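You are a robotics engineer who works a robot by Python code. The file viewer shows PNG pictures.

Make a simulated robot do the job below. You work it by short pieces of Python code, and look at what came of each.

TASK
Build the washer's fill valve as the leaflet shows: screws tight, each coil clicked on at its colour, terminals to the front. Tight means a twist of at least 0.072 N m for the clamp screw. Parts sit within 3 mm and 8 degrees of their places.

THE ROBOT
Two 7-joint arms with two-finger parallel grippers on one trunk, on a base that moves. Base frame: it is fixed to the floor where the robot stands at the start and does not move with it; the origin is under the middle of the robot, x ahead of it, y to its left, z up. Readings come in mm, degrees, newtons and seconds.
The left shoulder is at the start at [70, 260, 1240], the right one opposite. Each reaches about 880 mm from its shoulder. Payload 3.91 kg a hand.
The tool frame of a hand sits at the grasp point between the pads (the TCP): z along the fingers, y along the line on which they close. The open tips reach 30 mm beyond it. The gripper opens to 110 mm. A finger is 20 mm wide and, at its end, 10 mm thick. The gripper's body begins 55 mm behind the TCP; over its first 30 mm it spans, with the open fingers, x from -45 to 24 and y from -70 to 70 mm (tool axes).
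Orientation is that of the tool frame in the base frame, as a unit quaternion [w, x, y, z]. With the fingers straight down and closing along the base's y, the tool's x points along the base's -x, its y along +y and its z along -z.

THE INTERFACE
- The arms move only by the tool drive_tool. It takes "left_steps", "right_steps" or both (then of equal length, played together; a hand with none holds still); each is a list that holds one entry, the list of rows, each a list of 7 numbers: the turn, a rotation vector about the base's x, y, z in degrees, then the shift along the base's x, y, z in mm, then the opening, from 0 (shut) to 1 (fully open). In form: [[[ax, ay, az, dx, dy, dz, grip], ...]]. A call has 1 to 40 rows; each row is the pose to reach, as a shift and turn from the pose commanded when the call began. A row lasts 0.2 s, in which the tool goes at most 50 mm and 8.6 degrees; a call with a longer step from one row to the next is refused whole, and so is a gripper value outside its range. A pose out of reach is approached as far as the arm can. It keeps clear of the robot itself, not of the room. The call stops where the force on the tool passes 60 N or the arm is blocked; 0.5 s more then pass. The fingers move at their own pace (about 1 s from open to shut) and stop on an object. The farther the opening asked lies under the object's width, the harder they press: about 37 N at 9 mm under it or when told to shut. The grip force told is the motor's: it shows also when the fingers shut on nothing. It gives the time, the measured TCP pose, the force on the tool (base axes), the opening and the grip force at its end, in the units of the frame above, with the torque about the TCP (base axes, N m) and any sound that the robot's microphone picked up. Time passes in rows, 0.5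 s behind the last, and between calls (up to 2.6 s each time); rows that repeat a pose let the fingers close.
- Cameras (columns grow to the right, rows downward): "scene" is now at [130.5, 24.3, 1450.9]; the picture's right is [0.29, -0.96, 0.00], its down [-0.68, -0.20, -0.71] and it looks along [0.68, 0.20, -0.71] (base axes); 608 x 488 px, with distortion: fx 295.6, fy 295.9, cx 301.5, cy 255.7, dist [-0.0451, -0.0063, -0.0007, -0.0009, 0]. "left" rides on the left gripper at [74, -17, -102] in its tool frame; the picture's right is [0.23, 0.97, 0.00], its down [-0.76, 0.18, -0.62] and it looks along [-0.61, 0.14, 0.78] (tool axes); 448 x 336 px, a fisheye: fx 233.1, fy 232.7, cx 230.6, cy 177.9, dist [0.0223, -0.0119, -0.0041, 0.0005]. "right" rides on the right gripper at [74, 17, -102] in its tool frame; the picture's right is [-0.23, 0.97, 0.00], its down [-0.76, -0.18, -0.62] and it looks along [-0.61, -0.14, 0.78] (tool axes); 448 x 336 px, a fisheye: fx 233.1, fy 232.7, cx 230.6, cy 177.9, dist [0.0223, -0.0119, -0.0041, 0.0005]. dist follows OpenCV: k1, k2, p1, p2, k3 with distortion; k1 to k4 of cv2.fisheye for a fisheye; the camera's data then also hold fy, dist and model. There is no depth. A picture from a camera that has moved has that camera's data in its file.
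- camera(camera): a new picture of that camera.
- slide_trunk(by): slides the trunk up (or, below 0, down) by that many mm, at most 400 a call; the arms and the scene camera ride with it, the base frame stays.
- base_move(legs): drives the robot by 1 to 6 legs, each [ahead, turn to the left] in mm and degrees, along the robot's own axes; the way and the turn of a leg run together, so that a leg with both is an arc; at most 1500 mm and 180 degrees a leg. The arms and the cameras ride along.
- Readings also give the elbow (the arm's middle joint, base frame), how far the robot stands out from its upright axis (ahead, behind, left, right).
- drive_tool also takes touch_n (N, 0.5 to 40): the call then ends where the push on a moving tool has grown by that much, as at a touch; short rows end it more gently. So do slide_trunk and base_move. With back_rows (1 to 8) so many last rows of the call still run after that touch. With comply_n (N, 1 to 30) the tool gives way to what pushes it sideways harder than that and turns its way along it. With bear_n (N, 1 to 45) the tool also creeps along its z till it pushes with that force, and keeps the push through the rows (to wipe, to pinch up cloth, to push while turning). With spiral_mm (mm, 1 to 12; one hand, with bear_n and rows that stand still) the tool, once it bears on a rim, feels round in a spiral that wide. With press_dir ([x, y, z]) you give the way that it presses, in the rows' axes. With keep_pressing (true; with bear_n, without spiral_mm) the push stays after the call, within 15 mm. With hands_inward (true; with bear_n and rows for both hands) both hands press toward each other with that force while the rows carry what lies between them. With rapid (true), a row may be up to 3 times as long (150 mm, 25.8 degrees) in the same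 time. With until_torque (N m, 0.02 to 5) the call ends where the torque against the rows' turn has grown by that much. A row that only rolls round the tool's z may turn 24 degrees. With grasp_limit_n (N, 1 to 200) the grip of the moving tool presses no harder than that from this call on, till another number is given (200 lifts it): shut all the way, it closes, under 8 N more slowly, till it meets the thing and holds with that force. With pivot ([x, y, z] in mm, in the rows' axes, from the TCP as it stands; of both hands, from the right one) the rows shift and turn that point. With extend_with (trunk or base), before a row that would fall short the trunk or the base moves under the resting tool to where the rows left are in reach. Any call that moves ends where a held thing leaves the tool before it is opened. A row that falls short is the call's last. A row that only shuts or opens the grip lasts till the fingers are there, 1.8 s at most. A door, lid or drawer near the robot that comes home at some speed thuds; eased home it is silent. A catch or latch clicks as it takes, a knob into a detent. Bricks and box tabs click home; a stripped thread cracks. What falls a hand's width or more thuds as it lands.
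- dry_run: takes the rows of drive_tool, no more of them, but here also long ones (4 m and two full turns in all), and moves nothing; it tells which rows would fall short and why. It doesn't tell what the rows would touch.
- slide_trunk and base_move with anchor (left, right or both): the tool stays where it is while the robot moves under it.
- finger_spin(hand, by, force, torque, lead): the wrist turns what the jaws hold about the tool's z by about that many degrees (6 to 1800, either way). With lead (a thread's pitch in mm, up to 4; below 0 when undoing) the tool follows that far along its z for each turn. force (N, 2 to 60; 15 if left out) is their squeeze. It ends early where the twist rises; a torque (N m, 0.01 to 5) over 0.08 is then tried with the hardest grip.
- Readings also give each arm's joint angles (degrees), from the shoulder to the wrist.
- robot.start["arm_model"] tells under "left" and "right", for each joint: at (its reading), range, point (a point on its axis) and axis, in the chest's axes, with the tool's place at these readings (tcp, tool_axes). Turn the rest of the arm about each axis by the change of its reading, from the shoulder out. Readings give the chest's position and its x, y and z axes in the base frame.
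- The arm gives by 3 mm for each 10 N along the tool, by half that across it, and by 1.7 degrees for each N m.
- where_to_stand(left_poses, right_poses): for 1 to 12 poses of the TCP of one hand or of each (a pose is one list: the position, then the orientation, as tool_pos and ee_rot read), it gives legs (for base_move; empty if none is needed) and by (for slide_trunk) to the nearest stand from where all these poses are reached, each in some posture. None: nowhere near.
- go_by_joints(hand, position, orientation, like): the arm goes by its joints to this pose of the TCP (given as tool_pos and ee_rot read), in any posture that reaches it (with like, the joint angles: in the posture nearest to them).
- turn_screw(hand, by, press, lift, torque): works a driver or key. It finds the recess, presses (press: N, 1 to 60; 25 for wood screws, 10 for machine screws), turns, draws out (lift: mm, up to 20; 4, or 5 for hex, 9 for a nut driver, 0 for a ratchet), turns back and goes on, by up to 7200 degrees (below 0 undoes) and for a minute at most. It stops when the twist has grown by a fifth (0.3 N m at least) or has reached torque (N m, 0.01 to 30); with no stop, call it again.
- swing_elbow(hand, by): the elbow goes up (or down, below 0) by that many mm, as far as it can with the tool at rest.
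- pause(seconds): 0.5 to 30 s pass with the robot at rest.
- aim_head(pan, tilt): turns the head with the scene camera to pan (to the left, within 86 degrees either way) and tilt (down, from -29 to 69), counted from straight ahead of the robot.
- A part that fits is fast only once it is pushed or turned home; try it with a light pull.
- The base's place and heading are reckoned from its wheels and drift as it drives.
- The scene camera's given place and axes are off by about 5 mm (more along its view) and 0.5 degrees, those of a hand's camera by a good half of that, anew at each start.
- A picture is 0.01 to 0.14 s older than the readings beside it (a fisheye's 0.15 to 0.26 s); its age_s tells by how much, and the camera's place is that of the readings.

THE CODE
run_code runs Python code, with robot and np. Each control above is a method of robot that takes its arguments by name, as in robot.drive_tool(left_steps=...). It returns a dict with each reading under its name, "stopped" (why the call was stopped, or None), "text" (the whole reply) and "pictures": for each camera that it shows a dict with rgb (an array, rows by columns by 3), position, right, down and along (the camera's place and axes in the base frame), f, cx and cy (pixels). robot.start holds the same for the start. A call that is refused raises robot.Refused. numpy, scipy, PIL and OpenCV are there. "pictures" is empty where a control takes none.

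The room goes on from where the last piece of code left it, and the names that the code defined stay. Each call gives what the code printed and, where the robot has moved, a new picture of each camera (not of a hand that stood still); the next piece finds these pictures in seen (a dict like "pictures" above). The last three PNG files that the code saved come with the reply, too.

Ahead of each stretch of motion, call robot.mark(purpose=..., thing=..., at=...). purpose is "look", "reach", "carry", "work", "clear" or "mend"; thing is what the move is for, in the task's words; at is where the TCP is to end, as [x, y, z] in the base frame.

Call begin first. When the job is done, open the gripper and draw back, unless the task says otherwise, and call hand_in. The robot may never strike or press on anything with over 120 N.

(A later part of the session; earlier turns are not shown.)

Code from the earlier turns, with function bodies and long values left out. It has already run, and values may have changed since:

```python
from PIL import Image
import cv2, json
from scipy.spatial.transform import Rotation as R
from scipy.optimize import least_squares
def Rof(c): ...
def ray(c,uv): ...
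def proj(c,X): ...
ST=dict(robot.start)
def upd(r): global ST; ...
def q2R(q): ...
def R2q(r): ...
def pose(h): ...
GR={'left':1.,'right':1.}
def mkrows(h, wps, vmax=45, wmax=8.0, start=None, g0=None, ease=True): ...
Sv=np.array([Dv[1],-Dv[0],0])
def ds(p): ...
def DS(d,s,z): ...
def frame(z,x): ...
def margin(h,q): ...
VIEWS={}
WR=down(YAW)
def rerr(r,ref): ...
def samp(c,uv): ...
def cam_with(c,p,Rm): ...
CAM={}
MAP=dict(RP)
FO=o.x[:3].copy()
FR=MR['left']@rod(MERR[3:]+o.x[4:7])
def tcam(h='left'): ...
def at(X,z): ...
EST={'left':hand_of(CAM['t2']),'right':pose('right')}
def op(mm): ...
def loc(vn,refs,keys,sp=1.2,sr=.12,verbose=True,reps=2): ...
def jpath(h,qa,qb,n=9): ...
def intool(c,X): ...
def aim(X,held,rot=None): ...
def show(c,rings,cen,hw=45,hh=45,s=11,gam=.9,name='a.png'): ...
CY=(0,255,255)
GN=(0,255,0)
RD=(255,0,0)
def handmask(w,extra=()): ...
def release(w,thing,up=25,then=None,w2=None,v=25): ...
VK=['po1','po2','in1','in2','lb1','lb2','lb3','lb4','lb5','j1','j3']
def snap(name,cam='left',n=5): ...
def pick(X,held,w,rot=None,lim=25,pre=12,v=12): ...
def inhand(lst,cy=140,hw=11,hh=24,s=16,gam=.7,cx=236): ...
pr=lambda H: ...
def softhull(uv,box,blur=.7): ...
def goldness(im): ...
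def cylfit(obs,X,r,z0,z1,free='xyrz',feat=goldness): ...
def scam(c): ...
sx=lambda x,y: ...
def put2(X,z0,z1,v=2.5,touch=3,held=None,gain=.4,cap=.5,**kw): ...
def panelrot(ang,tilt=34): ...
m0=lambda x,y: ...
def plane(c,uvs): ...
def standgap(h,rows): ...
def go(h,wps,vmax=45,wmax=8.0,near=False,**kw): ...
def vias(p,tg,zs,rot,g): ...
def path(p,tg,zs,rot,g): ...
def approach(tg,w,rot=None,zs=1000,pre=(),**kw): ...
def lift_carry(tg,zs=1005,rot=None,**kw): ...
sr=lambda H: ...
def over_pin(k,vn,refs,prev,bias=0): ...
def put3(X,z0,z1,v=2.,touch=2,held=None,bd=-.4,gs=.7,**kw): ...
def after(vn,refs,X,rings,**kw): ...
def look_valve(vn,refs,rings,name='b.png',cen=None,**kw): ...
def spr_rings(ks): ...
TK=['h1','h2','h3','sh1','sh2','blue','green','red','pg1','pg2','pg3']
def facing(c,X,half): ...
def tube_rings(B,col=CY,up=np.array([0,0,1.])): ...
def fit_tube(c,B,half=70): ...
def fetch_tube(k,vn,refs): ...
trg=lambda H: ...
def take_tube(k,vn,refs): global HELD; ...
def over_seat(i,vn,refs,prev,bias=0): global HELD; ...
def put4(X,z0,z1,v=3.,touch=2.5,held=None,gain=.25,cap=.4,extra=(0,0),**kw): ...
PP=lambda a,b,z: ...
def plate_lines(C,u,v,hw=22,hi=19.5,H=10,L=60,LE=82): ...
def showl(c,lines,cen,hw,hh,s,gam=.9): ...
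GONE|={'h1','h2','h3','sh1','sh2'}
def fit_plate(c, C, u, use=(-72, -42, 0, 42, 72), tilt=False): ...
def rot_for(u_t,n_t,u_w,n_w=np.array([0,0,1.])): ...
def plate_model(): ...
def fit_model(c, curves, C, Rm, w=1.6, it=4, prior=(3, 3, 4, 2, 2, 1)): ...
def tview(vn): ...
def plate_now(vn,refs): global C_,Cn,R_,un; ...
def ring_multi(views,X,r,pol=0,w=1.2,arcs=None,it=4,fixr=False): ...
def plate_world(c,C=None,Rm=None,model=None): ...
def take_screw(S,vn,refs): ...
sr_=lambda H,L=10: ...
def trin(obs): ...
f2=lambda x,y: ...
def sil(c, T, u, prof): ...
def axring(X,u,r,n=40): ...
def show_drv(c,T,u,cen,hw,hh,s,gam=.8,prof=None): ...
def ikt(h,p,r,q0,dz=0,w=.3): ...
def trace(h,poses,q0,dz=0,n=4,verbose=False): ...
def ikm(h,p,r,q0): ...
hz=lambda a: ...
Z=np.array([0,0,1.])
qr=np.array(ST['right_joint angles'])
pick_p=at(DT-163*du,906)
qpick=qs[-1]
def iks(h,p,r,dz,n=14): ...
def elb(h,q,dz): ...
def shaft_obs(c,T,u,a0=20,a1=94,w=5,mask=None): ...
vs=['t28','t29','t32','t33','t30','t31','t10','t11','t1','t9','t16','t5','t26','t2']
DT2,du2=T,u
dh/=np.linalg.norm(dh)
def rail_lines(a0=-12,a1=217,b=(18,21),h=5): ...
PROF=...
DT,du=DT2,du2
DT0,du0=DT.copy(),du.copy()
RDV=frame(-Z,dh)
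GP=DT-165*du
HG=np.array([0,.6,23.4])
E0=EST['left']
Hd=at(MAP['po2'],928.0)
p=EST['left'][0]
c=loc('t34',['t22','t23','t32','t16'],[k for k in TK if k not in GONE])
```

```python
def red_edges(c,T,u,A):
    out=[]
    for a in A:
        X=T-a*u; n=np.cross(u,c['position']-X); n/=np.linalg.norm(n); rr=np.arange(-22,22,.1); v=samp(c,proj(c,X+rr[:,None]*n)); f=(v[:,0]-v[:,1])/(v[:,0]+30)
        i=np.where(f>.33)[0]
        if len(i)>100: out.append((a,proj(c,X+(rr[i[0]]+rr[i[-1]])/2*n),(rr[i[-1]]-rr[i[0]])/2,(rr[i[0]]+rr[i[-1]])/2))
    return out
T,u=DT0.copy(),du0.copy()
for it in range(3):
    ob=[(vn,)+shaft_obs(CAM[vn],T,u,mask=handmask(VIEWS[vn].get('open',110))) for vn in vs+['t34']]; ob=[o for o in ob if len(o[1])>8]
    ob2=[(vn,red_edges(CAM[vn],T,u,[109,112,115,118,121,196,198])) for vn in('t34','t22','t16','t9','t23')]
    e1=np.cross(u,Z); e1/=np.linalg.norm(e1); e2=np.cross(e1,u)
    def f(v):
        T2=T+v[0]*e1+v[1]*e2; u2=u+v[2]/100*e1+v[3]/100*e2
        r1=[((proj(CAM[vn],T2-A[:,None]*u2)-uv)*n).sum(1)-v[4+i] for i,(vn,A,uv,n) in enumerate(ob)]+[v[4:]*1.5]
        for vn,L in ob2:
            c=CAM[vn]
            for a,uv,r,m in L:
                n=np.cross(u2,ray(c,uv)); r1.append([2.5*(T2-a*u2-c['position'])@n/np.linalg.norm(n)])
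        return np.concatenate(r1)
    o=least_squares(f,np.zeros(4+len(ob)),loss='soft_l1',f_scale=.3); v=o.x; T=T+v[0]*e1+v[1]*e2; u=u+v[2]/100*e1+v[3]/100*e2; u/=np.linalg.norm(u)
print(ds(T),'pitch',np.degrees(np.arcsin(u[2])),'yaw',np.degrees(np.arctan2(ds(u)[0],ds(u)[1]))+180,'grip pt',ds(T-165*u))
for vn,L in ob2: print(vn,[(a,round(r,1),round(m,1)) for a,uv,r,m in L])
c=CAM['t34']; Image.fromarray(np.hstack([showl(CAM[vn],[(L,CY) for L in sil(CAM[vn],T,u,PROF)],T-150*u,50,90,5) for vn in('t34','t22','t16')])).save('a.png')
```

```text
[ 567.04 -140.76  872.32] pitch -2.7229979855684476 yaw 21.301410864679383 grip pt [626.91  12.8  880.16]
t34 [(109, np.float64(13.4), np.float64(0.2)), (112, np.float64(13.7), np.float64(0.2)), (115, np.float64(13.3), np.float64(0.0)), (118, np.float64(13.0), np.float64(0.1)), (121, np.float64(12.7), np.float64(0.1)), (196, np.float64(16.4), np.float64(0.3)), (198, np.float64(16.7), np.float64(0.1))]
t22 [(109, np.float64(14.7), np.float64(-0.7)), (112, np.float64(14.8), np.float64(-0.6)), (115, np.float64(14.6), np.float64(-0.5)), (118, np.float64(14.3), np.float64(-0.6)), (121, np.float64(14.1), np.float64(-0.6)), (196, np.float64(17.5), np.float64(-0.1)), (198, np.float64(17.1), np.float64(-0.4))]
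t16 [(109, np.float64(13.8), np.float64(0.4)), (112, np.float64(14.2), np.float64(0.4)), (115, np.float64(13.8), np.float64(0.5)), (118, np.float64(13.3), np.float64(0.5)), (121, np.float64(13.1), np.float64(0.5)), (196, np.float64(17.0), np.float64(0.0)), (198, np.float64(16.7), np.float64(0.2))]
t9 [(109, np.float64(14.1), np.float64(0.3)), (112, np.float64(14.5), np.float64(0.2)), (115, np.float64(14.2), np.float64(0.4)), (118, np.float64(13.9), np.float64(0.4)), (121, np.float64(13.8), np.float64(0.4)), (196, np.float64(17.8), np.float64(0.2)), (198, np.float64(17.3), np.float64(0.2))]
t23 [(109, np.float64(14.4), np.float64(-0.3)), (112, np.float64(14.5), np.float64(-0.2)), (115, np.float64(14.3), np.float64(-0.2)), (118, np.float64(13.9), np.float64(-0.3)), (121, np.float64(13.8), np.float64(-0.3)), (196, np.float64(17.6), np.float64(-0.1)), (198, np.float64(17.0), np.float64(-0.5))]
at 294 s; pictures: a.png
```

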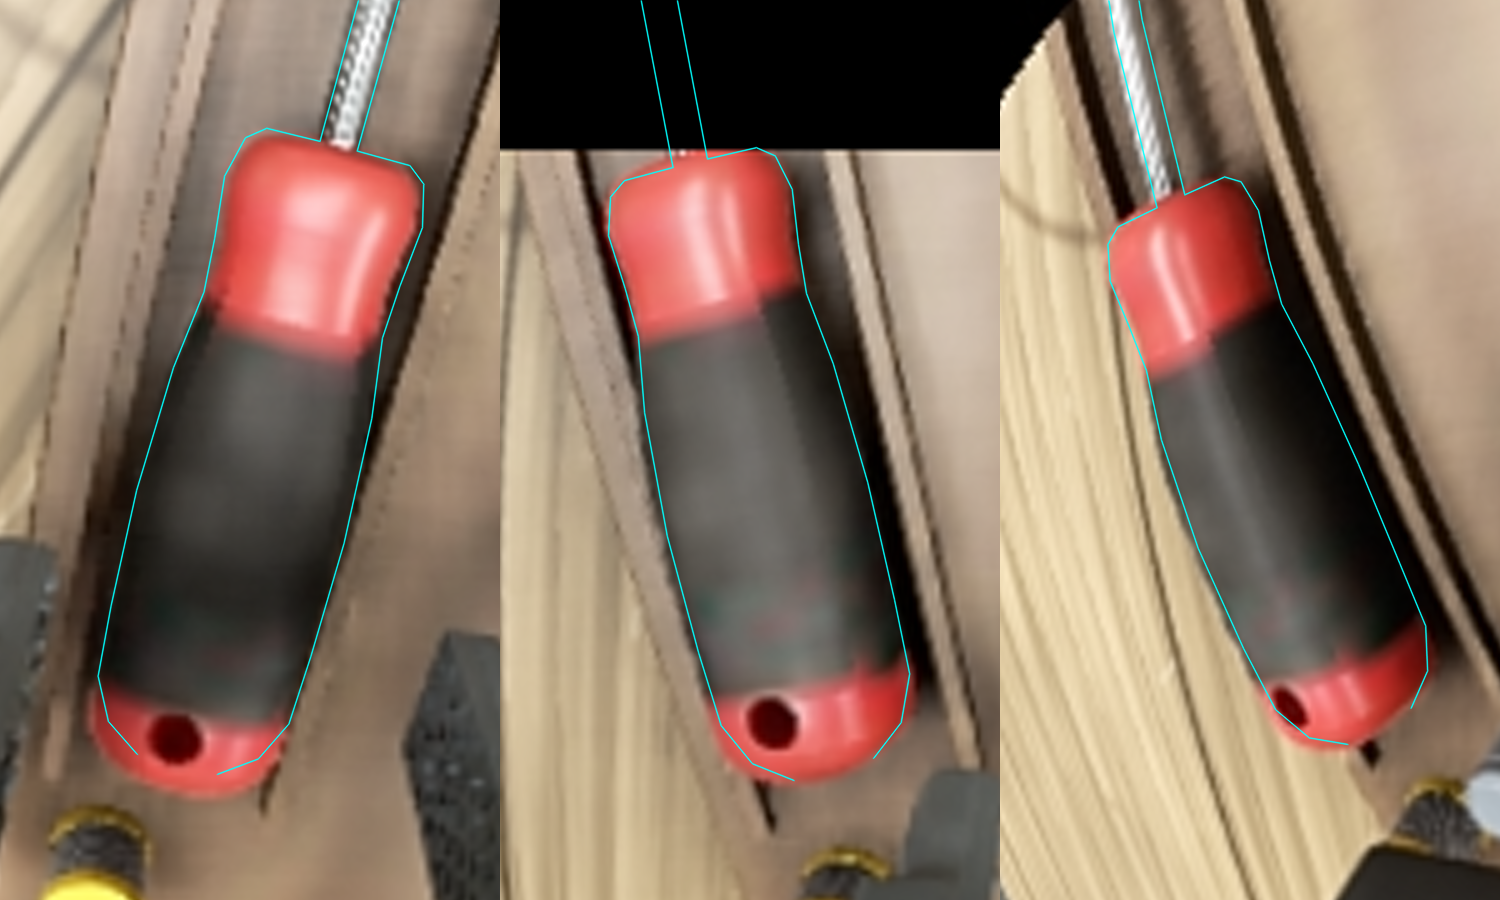

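```python
DT0,du0=T.copy(),u.copy(); DT,du=T,u; dh=du*[1,1,0]; dh/=np.linalg.norm(dh); RDV=frame(-Z,dh); GP=DT-165*du; HG=np.array([0,.6,906.2-GP[2]])
pick(GP,HG,47,rot=RDV,lim=200,pre=20,v=12)
snap('t35'); c=loc('t35',['t22','t23','t32','t34'],[k for k in TK if k not in GONE])
PICKPOSE=EST['left']; p,r_=PICKPOSE; DTt=intool(c,DT); dut=r_.inv().apply(du); print('tip in tool',DTt,dut,'grip',DTt-165*dut)
Image.fromarray(showl(c,[(L,CY) for L in sil(c,DT,du,PROF)],DT-145*du,60,110,5)).save('a.png')
```

```text
left t=295.8 read [626.18  11.44 906.5 ] est [626.35  13.02 906.2 ] rot [ 0.   0.  21.5] F [-0.1 -0.1 -0.2] T [-0.01, -0.02, 0.02] open 45.8 gf 37.3 stop: 
t35 dpos [-1.8   0.93 -1.01] drot [ 0.   -0.07 -0.02] sd [0.34 0.51 0.23] patches [41, 40, 41] res {}
   hand [626.08  12.26 905.25] [ 0.03  0.02 21.64] est was [626.35  13.02 906.2 ] read [626.18  11.44 906.5 ]
tip in tool [163.98   1.53  33.01] [1.   0.01 0.05] grip [-0.82  0.56 25.1 ]
at 296 s; pictures: scene, left, a.png
```

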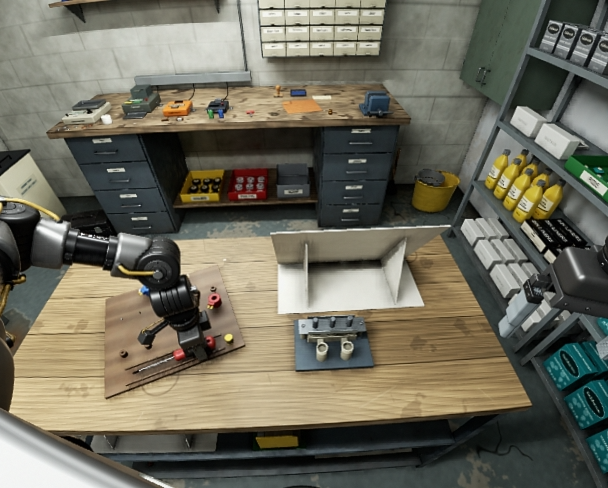

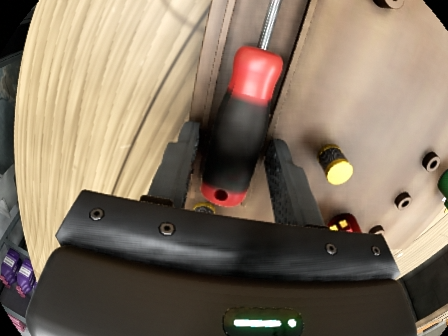

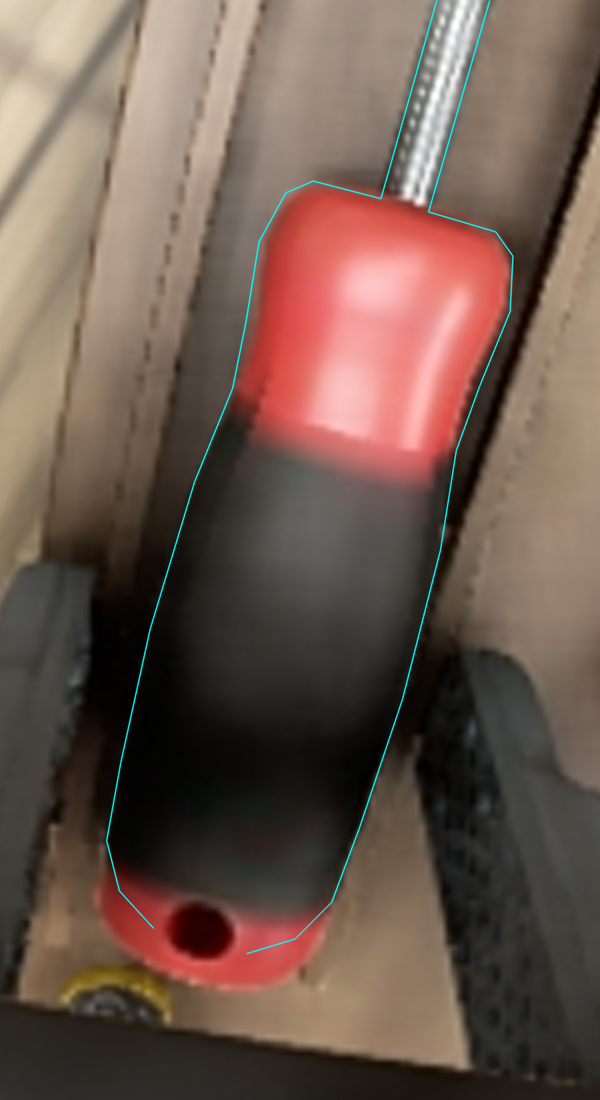

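```python
p,r_=EST['left']; q=p+[0,0,2.1]; robot.mark(purpose='mend',thing='screwdriver',at=list(q))
go('left',[(p,r_,op(51)),(q,r_,op(51)),(q,r_,0)],vmax=3,ease=False)
snap('t36'); c=loc('t36',['t22','t23','t32','t34','t35'],[k for k in TK if k not in GONE])
PICKPOSE=EST['left']; p,r_=PICKPOSE; DTt=intool(c,DT); dut=r_.inv().apply(du); print('tip in tool',DTt,dut,'grip',DTt-165*dut)
Image.fromarray(showl(c,[(L,CY) for L in sil(c,DT,du,PROF)],DT-145*du,60,110,5)).save('a.png')
```

```text
left t=297.4 read [626.99  10.81 906.4 ] est [626.08  12.26 907.35] rot [ 0.   0.  21.5] F [-0.5 -0.4  0.4] T [0.0, -0.01, 0.01] open 32.7 gf 36.7 stop: 
t36 dpos [-1.36  0.43 -1.31] drot [-0.07 -0.01  0.05] sd [0.29 0.42 0.19] patches [45, 43, 46, 45] res {}
   hand [626.49  12.21 907.24] [ 0.03  0.01 21.62] est was [626.08  12.26 907.35] read [626.99  10.81 906.4 ]
tip in tool [164.09   1.07  35.01] [1.   0.01 0.05] grip [-0.71  0.17 27.08]
at 297 s; pictures: scene, left, a.png
```

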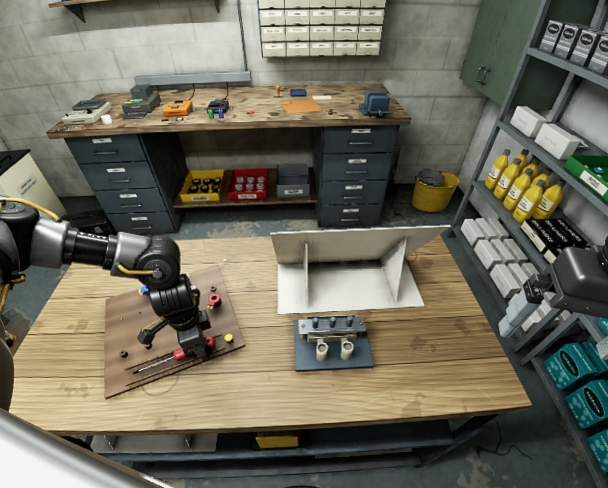

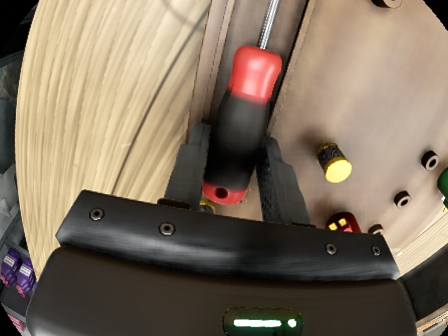

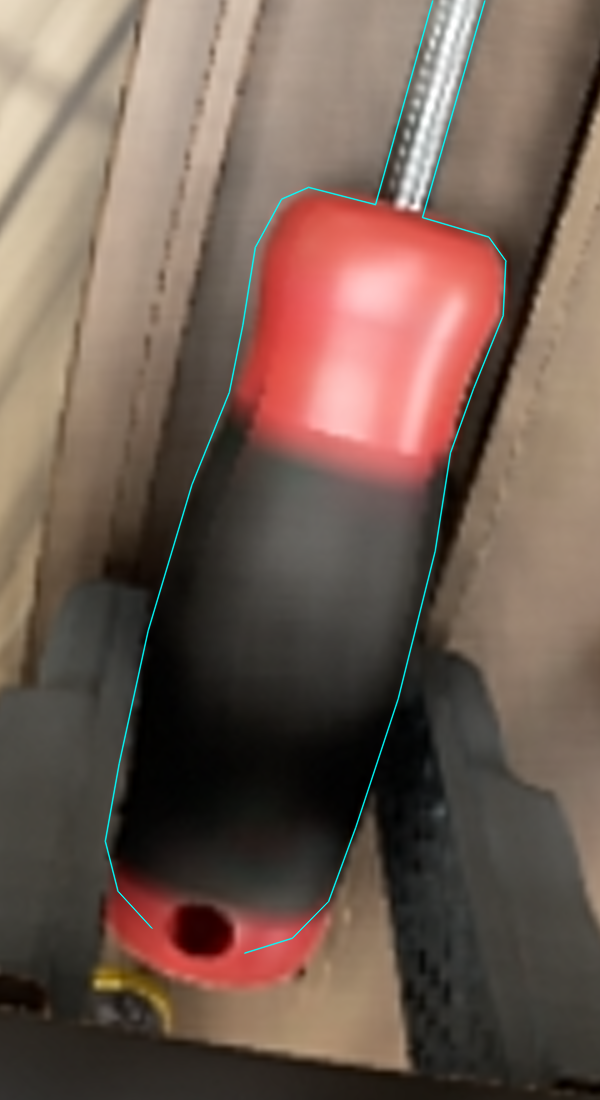

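```python
CH=DS(590,185,1028); uh=hz(116); td=np.cross(Z,uh); RR0=frame(uh,td); RR1=frame(uh,-Z)
P0=at(CH-110*uh,990); q0,e=ikm('right',P0,RR0,[15,0,-85,95,35,-10,100]); print(q0.round(),e,ds(P0),ST['chest position'])
qr=np.array(ST['right_joint angles']); jpath('right',qr,q0,n=11)
# a path by rows, for comparison
EST['right']=pose('right'); print(GR)
Rm=R.from_rotvec((RR0*EST['right'][1].inv()).as_rotvec()*.6)*EST['right'][1]
rows=mkrows('right',[(DS(500,450,1120),Rm,op(60)),(P0,RR0,op(48))],45,8,start=EST['right']); print(len(rows))
print(robot.dry_run(right_steps=[rows])['text'])
```

```text
[  8.  10. -83. 104.  38. -10.  94.] 5.0997937552344394e-05 [491.13 233.22 990.  ] [208.3, -168.8, 1359.3]
[ 418.  574. 1264.] tilt 0 elbow [ 279.  774. 1565.]
[ 433.  504. 1216.] tilt 14 elbow [ 326.  775. 1512.]
[ 439.  431. 1179.] tilt 30 elbow [ 362.  771. 1449.]
[ 440.  360. 1158.] tilt 46 elbow [ 385.  763. 1378.]
[ 443.  298. 1149.] tilt 62 elbow [ 392.  749. 1305.]
[ 452.  250. 1147.] tilt 77 elbow [ 384.  729. 1231.]
[ 468.  218. 1144.] tilt 90 elbow [ 361.  704. 1161.]
[ 488.  203. 1131.] tilt 99 elbow [ 324.  674. 1098.]
[ 504.  203. 1102.] tilt 102 elbow [ 274.  639. 1046.]
[ 509.  215. 1054.] tilt 99 elbow [ 214.  601. 1008.]
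[491. 233. 990.] tilt 90 elbow [148. 560. 986.]
{'left': 0.0, 'right': 1.0}
15
right hand would fall short: row 8, 9, 10, 11, 12, 13, 14, 15 (row 8: joint 7 at its end (1 is at the shoulder); short by 13.0 mm and 4.0 degrees; another posture of the arm reaches the last pose; with extend_with the robot looks for a place from which the rows are in reach)
at 297 s; pictures: scene
```

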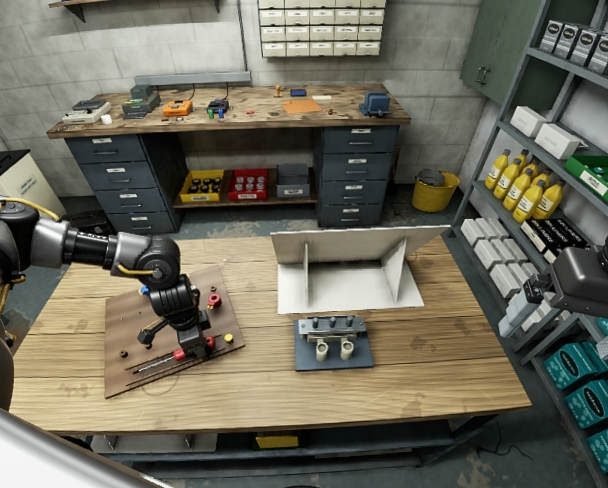

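```python
robot.mark(purpose='reach',thing='screwdriver',at=list(CH-15*uh))
r=upd(robot.go_by_joints(hand='right',position=[float(x) for x in P0],orientation=[float(x) for x in R2q(RR0)],like=[float(x) for x in q0]))
print(r['text']); EST['right']=pose('right'); print(ds(EST['right'][0]),rerr(EST['right'][1],RR0))
snap('t37'); c=loc('t37',['t22','t23','t32','t34','t35','t36'],[k for k in TK if k not in GONE])
```

```text
time: 302.9
left_tool_pos: [579.2, 240.2, 906.4]
left_ee_rot: [0.0, 0.383, 0.924, 0.0]
left_force: [0.1, 0.4, 0.3]
left_ft_torque: [0.01, 0.01, 0.0]
left_opening: 32.7
left_grip_force: 37.0
left_joint angles: [78.7, 54.4, -116.5, 109.8, -57.9, -17.7, 92.3]
left_elbow: [467.1, 404.5, 1299.7]
right_tool_pos: [541.9, -19.2, 989.7]
right_ee_rot: [0.246, 0.244, 0.664, 0.662]
right_force: [-0.2, -0.1, 0.1]
right_ft_torque: [-0.01, -0.02, 0.03]
right_opening: 110.0
right_grip_force: 0.1
right_joint angles: [6.1, 9.9, -79.9, 104.8, 35.2, -9.5, 92.6]
right_elbow: [346.2, -457.5, 984.2]
trunk travel left (down, up): [-869.0, 71.0]
robot x, y, heading: [207.4, -167.0, 4.5]
stands out: [484.0, 284.0, 631.0, 356.0]
chest position: [208.3, -168.6, 1359.1]
chest axes: [[0.997, 0.0776, -0.0001], [-0.0776, 0.997, -0.0002], [0.0001, 0.0002, 1.0]]
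head pan, tilt: [16.6, 45.0]
[489.3  233.69 989.7 ] [-0.23  0.01 -0.06]
t37 dpos [-1.39  0.49 -1.31] drot [-0.03 -0.01  0.03] sd [0.26 0.37 0.17] patches [44, 43, 45, 45, 45] res {}
   hand [626.42  12.19 907.18] [ 0.09  0.01 21.61] est was [626.49  12.21 907.24] read [626.94  10.68 906.4 ]
at 303 s; pictures: scene, right
```

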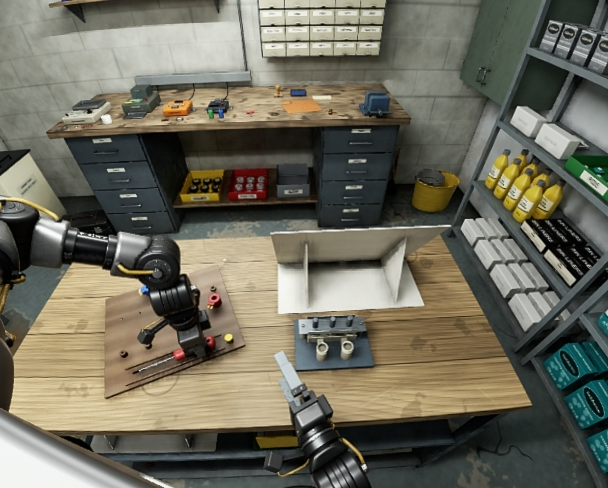

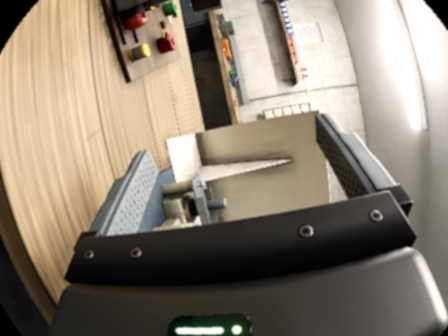

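```python
p,r_=EST['left']; robot.mark(purpose='carry',thing='screwdriver',at=list(CH-52*td+27*Z))
go('left',[(p+[0,0,2],r_,0),(p+[0,0,16],r_,0)],vmax=6)
snap('t38')
def drv_img(vns,T,u,cen_a=145,hw=50,hh=105,s=5):
    Image.fromarray(np.hstack([showl(tview(vn),[(L,CY) for L in sil(tcam(),T,u,PROF)],T-cen_a*u,hw,hh,s) for vn in vns])).save('a.png')
drv_img(['t37','t38'],DTt,dut)
for vn in('t37','t38'): print(vn,[(a,round(r,2),round(m,2)) for a,uv,r,m in red_edges(tview(vn),DTt,dut,[109,115,121,196])])
```

```text
left t=304.2 read [625.96  11.67 923.2 ] est [626.42  12.19 923.18] rot [ 0.   0.  21.5] F [-0.8  0.5 -0.4] T [-0.03, -0.03, -0.02] open 32.7 gf 36.8 stop: 
t37 [(109, np.float64(13.4), np.float64(0.6)), (115, np.float64(13.2), np.float64(0.5)), (121, np.float64(12.65), np.float64(0.55))]
t38 [(109, np.float64(13.25), np.float64(0.45)), (115, np.float64(13.2), np.float64(0.5)), (121, np.float64(12.8), np.float64(0.6))]
at 304 s; pictures: scene, left, a.png
```

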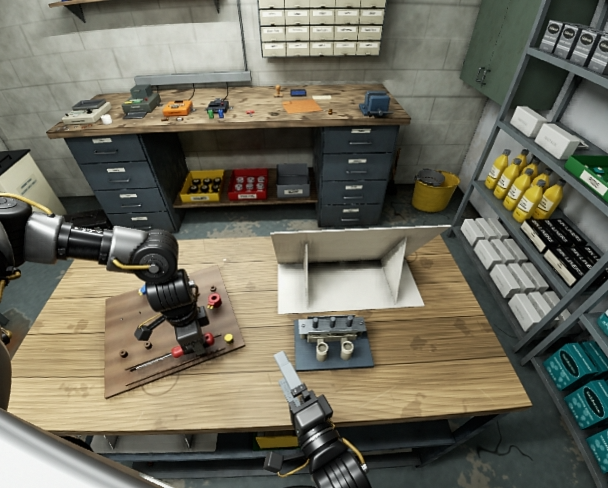

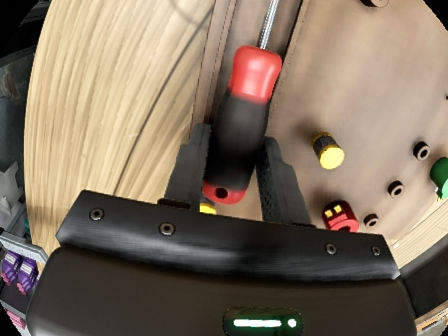

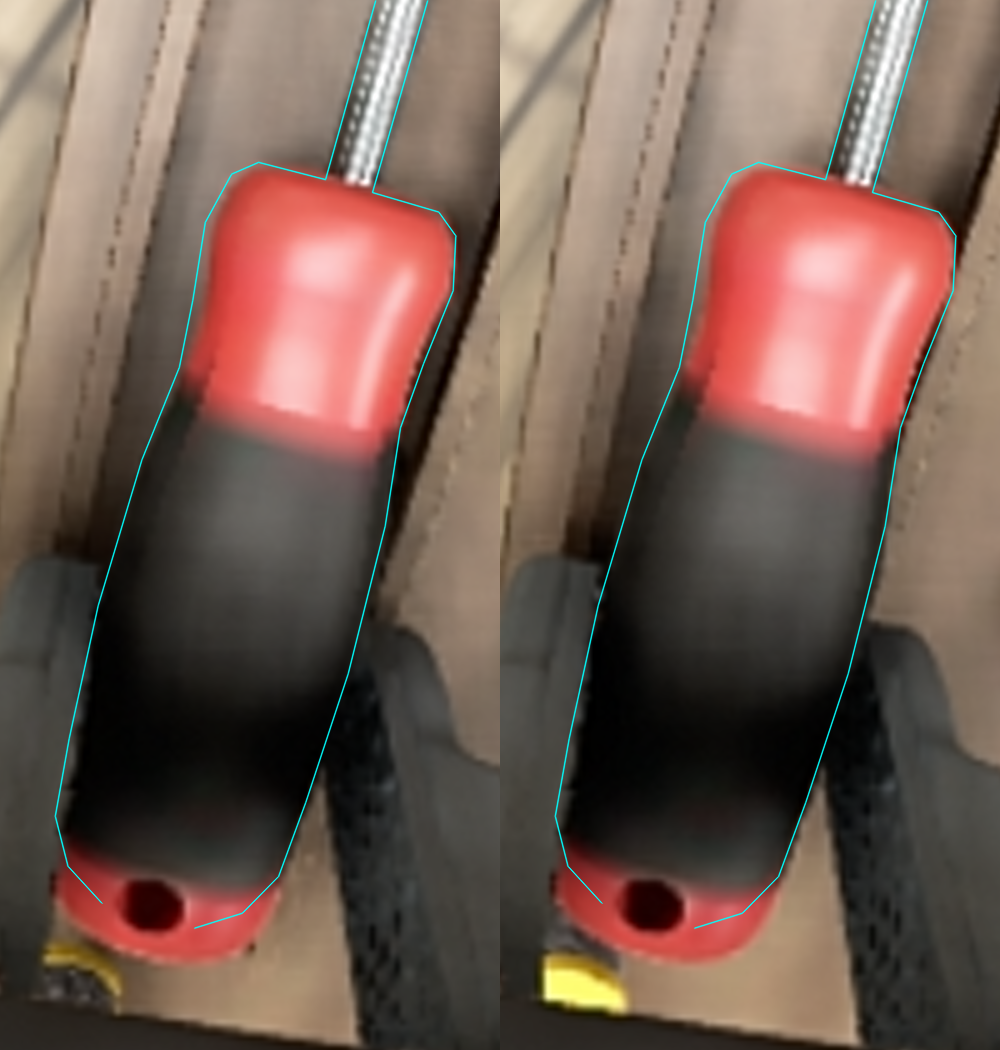

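```python
def go2(wl,wr,vl=45,vr=45,wmax=8.,dry=True,delay=(0,0),ease=True,wr_max=None,**kw):
    rows={}
    for h,w,v,dl_,wm in(('left',wl,vl,delay[0],wmax),('right',wr,vr,delay[1],wr_max or wmax)):
        rows[h]=[[0.]*6+[float(GR[h])]]*dl_+mkrows(h,w,v,wm,start=EST[h],ease=ease)
    n=max(map(len,rows.values()))
    for h in rows: rows[h]+= [rows[h][-1]]*(n-len(rows[h]))
    g=min(standgap(h,rows[h]) for h in rows)
    if g<25: raise RuntimeError('stand too near %.0f'%g)
    if dry:
        t=robot.dry_run(left_steps=[rows['left']],right_steps=[rows['right']])['text']
        if 'fall short' in t or 'every row is in reach' not in t: print('NOT MOVED:',t); raise RuntimeError('reach')
    r=upd(robot.drive_tool(left_steps=[rows['left']],right_steps=[rows['right']],**kw))
    for h in rows:
        GR[h]=rows[h][-1][6]; p0,r0=EST[h]; pp=p0+rows[h][-1][3:6]; pr=R.from_rotvec(np.radians(rows[h][-1][:3]))*r0; pm,rm=pose(h)
        EST[h]=(pm,rm) if (r['stopped'] or np.linalg.norm(pp-pm)>7) else (pp,pr)
        print(h,'t=%.1f'%r['time'],'read',ds(pm),'est',ds(pp),'rot err',rerr(rm,pr).round(1),'F',ds(np.array(r[h+'_force'])).round(1),'open',r[h+'_opening'],'gf',r[h+'_grip_force'],r[h+'_joint angles'])
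    print(r['stopped'],[l for l in r['text'].split('\n') if not l.startswith(('time','left_','right_','trunk travel','robot x','stands out','chest','head pan','left joints allow','right joints allow'))],r['chest position'])
    return r
def trunk(by):
    z0=ST['chest position'][2]; r=upd(robot.slide_trunk(by=by)); dz=r['chest position'][2]-z0
    for h in EST: EST[h]=(EST[h][0]+dz*Z,EST[h][1]); print(h,ds(pose(h)[0]),ds(EST[h][0]))
    print('dz',dz,r['stopped'],r['time']); return r
DTt=DTt+[0,.45,0]
zt_=np.array([0,0,1.])-dut*dut[2]; zt_/=np.linalg.norm(zt_); RL0=rot_for(dut,zt_,td,-Z); HC=DTt-114*dut; PL0=aim(CH,HC,RL0); print(ds(PL0),rerr(RL0,WR))
trunk(62)
p,r_=EST['left']; pr_=EST['right'][0]
go2([(at(p,1030)*.7+at(PL0,1030)*.3,R.from_rotvec((RL0*r_.inv()).as_rotvec()*.3)*r_,0),(PL0,RL0,0)],[(CH-75*uh,RR0,op(52))],vl=36,vr=8)
snap('h0'); snap('hr0','right'); snap('S8','scene')
```

```text
[ 612.06  231.64 1055.09] [ 2.71 -0.62 26.31]
left [627.01  12.02 984.  ] [626.42  12.19 984.38]
right [ 489.47  234.31 1050.6 ] [ 489.3   233.69 1050.9 ]
dz 61.200000000000045 None 305.6
left t=307.8 read [ 612.59  232.78 1056.2 ] est [ 612.06  231.64 1055.09] rot err [ 0.1  0.2 -0.3] F [-0.2  0.1  0.6] open 32.7 gf 36.9 [90.4, 20.9, -112.8, 107.2, -70.2, -4.6, 130.3]
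right t=307.8 read [ 523.22  217.36 1028.4 ] est [ 522.59  217.88 1028.  ] rot err [ 0.3  0.2 -0.1] F [-0.7 -0.2 -0.5] open 51.8 gf 0.1 [8.6, 5.6, -78.6, 94.7, 33.2, -5.8, 97.5]
None [] [208.7, -169.5, 1420.5]
at 308 s; pictures: scene, right, left
```

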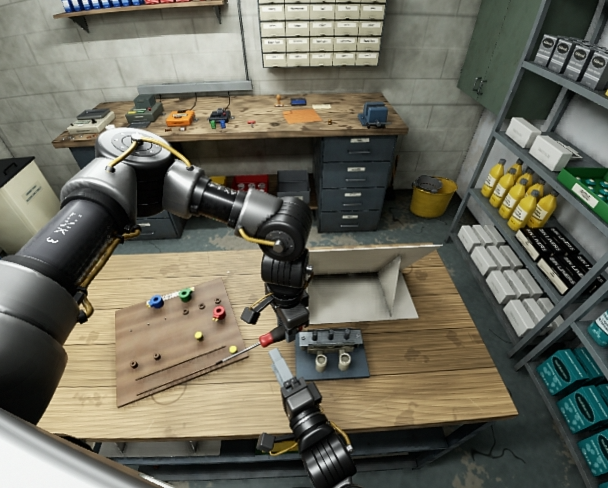

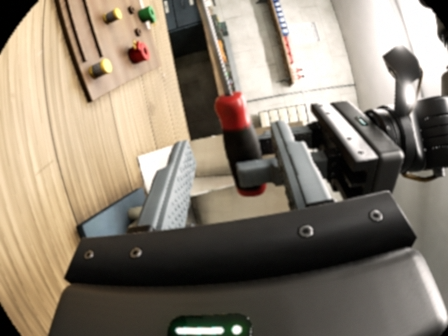

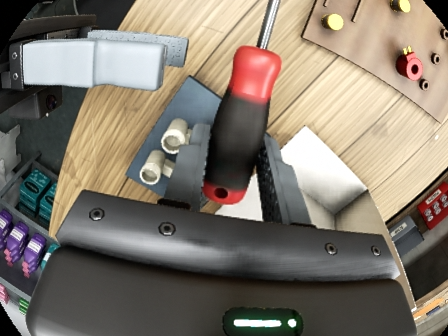

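```python
def hcam(vn,pose_=None):
    V=VIEWS[vn]
    if V['cam']=='left':
        p,r_=pose_ or EST['left']; return cam_with(V,p+r_.apply(FO),r_.as_matrix()@FR)
    p,r_=pose_ or EST['right']; p1,r1=np.array(V['tcp']),q2R(V['quat']); dr=(r_*r1.inv()).as_matrix()
    return cam_with(V,p+dr@(np.array(V['position'])-p1),dr@Rof(V))
def finger_lines(pose_,w,tip=30,y0=0,col=GN):
    p,r_=pose_; out=[]
    for sg in(-1,1):
        for y in(w/2,w/2+10):
            L=np.array([[10,sg*y+y0,-5],[10,sg*y+y0,tip],[-10,sg*y+y0,tip],[-10,sg*y+y0,-5]]); L=np.concatenate([np.linspace(a,b,6) for a,b in zip(L,L[1:])]); out.append((p+r_.apply(L),col if y==w/2 else RD))
    return out
def drv_world(h='left'):
    p,r_=EST[h]; return p+r_.apply(DTt),r_.apply(dut)
T,u=drv_world(); cl=hcam('h0'); cr=hcam('hr0')
a_=showl(cl,finger_lines(EST['right'],52)+[(L,CY) for L in sil(cl,T,u,PROF)],CH-35*uh,100,60,6)
b_=showl(cr,finger_lines(EST['right'],52)+finger_lines(EST['left'],32.7,33,.55)+[(L,CY) for L in sil(cr,T,u,PROF)],CH+10*td,100,100,6)
Image.fromarray(a_).save('a.png'); Image.fromarray(b_).save('b.png')
```

```text
at 308 s; pictures: a.png, b.png
```

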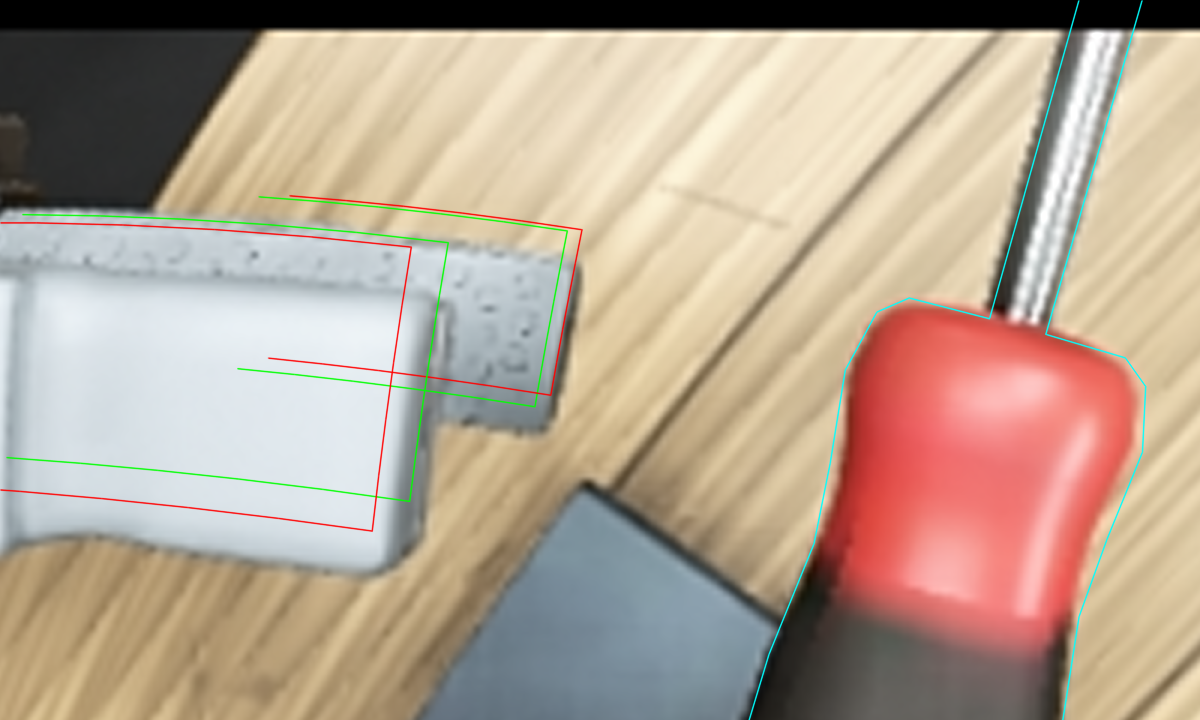

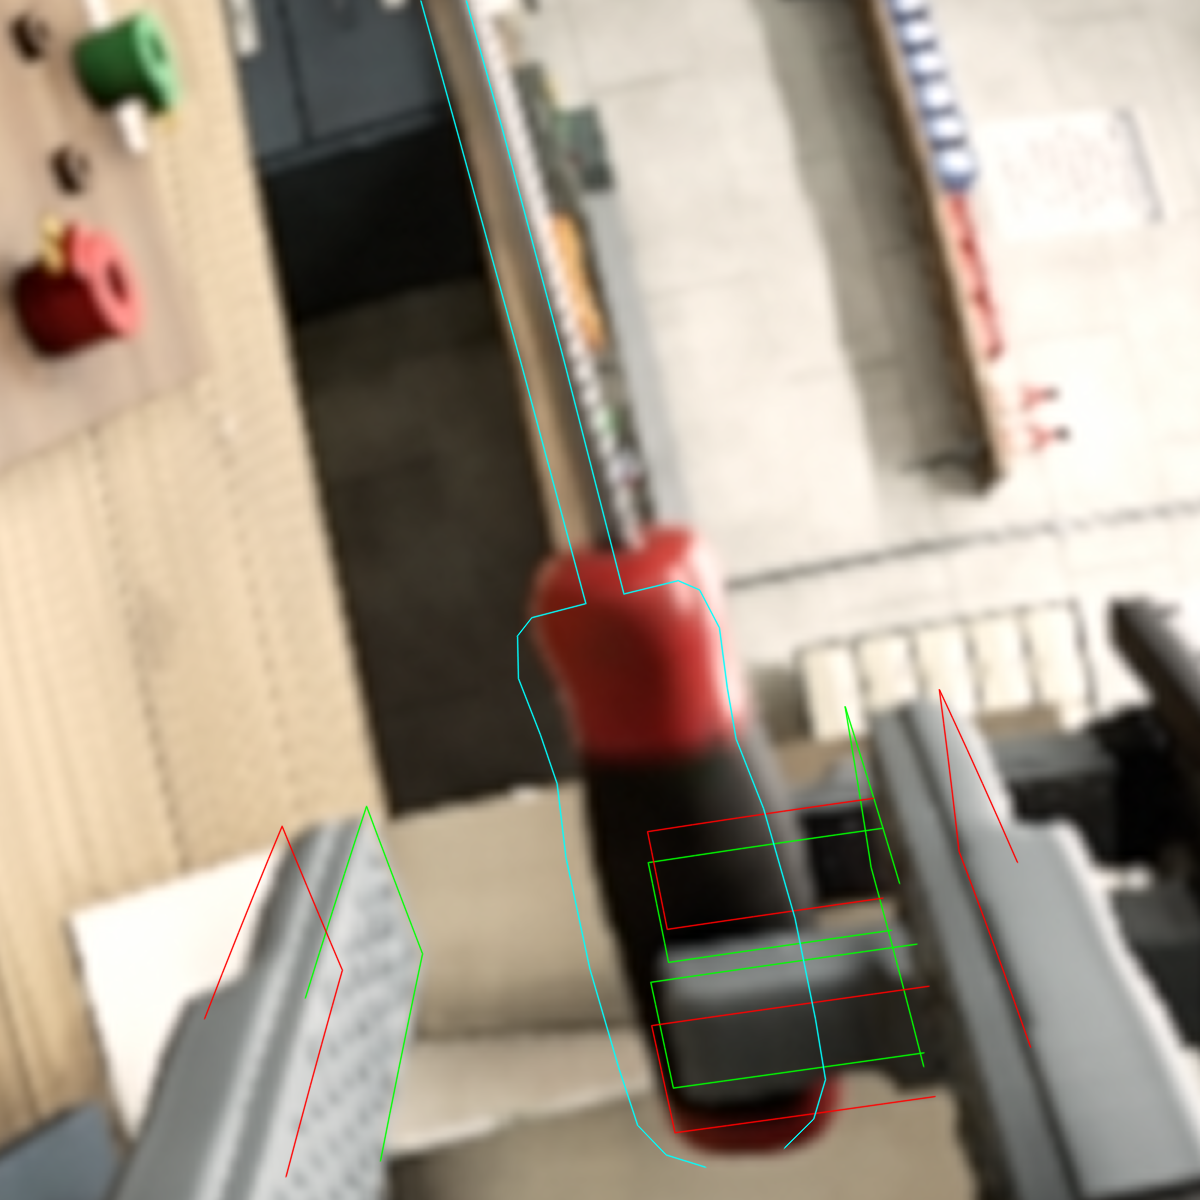

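```python
T,u=drv_world(); T=T+5.5*td+2.8*Z
def strip(c,T,u,a0=-5,a1=215,hw=24,s=5):
    A=np.arange(a0,a1,1/s); X=T-A[:,None]*u; n=np.cross(u,c['position']-X); n/=np.linalg.norm(n,axis=1)[:,None]; rr=np.arange(-hw,hw+1e-6,1/s)
    uv=proj(c,(X[None]+rr[:,None,None]*n[None]).reshape(-1,3)).reshape(len(rr),len(A),2).astype(np.float32)
    im=cv2.remap(c['rgb'],uv[...,0],uv[...,1],cv2.INTER_CUBIC); im=(255*(im/255.)**.7).astype(np.uint8)
    for sg in(-1,1): cv2.polylines(im,[np.array([[(a-a0)*s,(hw+sg*r)*s] for a,r in PROF]).round().astype(np.int32)],False,CY,1)
    print('n',ds(n[len(n)//2])); return im
T1,u1=drv_world()
Image.fromarray(np.vstack([strip(cr,T,u,s=7),strip(cl,T1,u1,s=7)])).save('a.png')
# right hand from its finger corners in the left picture
o_=np.array(proj(cl,CH-35*uh)); x0,y0=int(round(o_[0]))-100,int(round(o_[1]))-60
```

```text
n [ 0.08 -0.04  1.  ]
n [ 0.89 -0.43  0.15]
at 308 s; pictures: a.png
```

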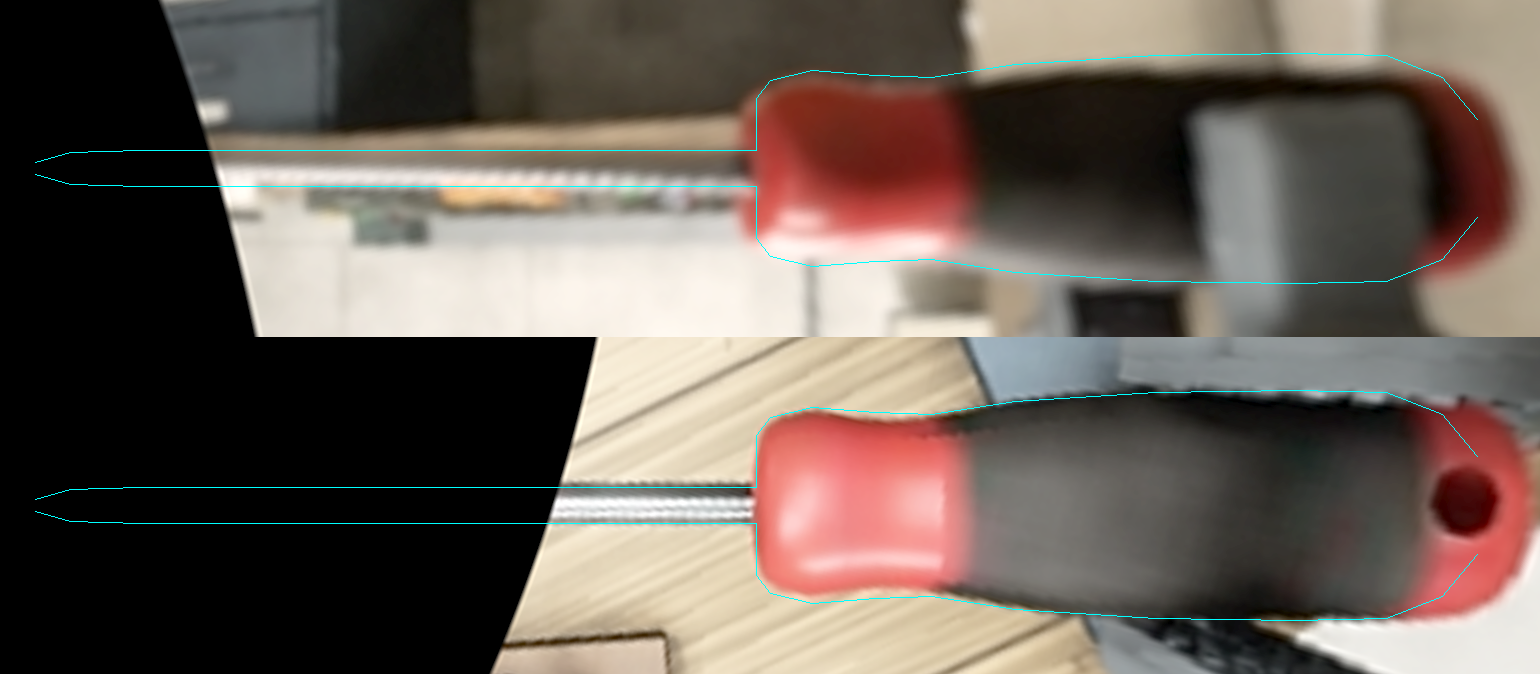

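```python
p,r_=EST['right']; EST['right']=(p-3.8*td-1.8*Z,r_)     # as seen from the left hand
PR=CH-17*uh; robot.mark(purpose='reach',thing='screwdriver',at=list(PR))
go('right',[(PR-35*uh,RR0,op(48)),(PR-6*uh,RR0,op(44)),(PR-uh,RR0,op(44)),(PR,RR0,op(44)),(PR,RR0,0)],vmax=16,ease=False,dry=True,grasp_limit_n=200)
print(ST['left_force'],ST['left_ft_torque'],ST['left_opening'])
snap('h1'); snap('hr1','right'); cl=hcam('h1'); cr=hcam('hr1'); T,u=drv_world()
Image.fromarray(showl(cl,finger_lines(EST['right'],ST['right_opening'])+[(L,CY) for L in sil(cl,T,u,PROF)],CH-15*uh-25*td,100,90,6)).save('a.png')
Image.fromarray(np.vstack([strip(cr,T,u,s=7),strip(cl,T,u,s=7)])).save('b.png')
```

```text
right t=309.8 read [ 574.07  189.2  1032.  ] est [ 574.72  192.45 1028.  ] rot [20.6 88.2 20.1] F [-1.1 -0.   1.7] T [0.01, -0.04, -0.01] open 23.3 gf 37.3 stop: 
[-0.6, -0.6, -1.9] [-0.1, -0.07, -0.05] 32.7
n [ 0.12 -0.06  0.99]
n [ 0.89 -0.43  0.15]
at 310 s; pictures: scene, right, a.png, b.png
```

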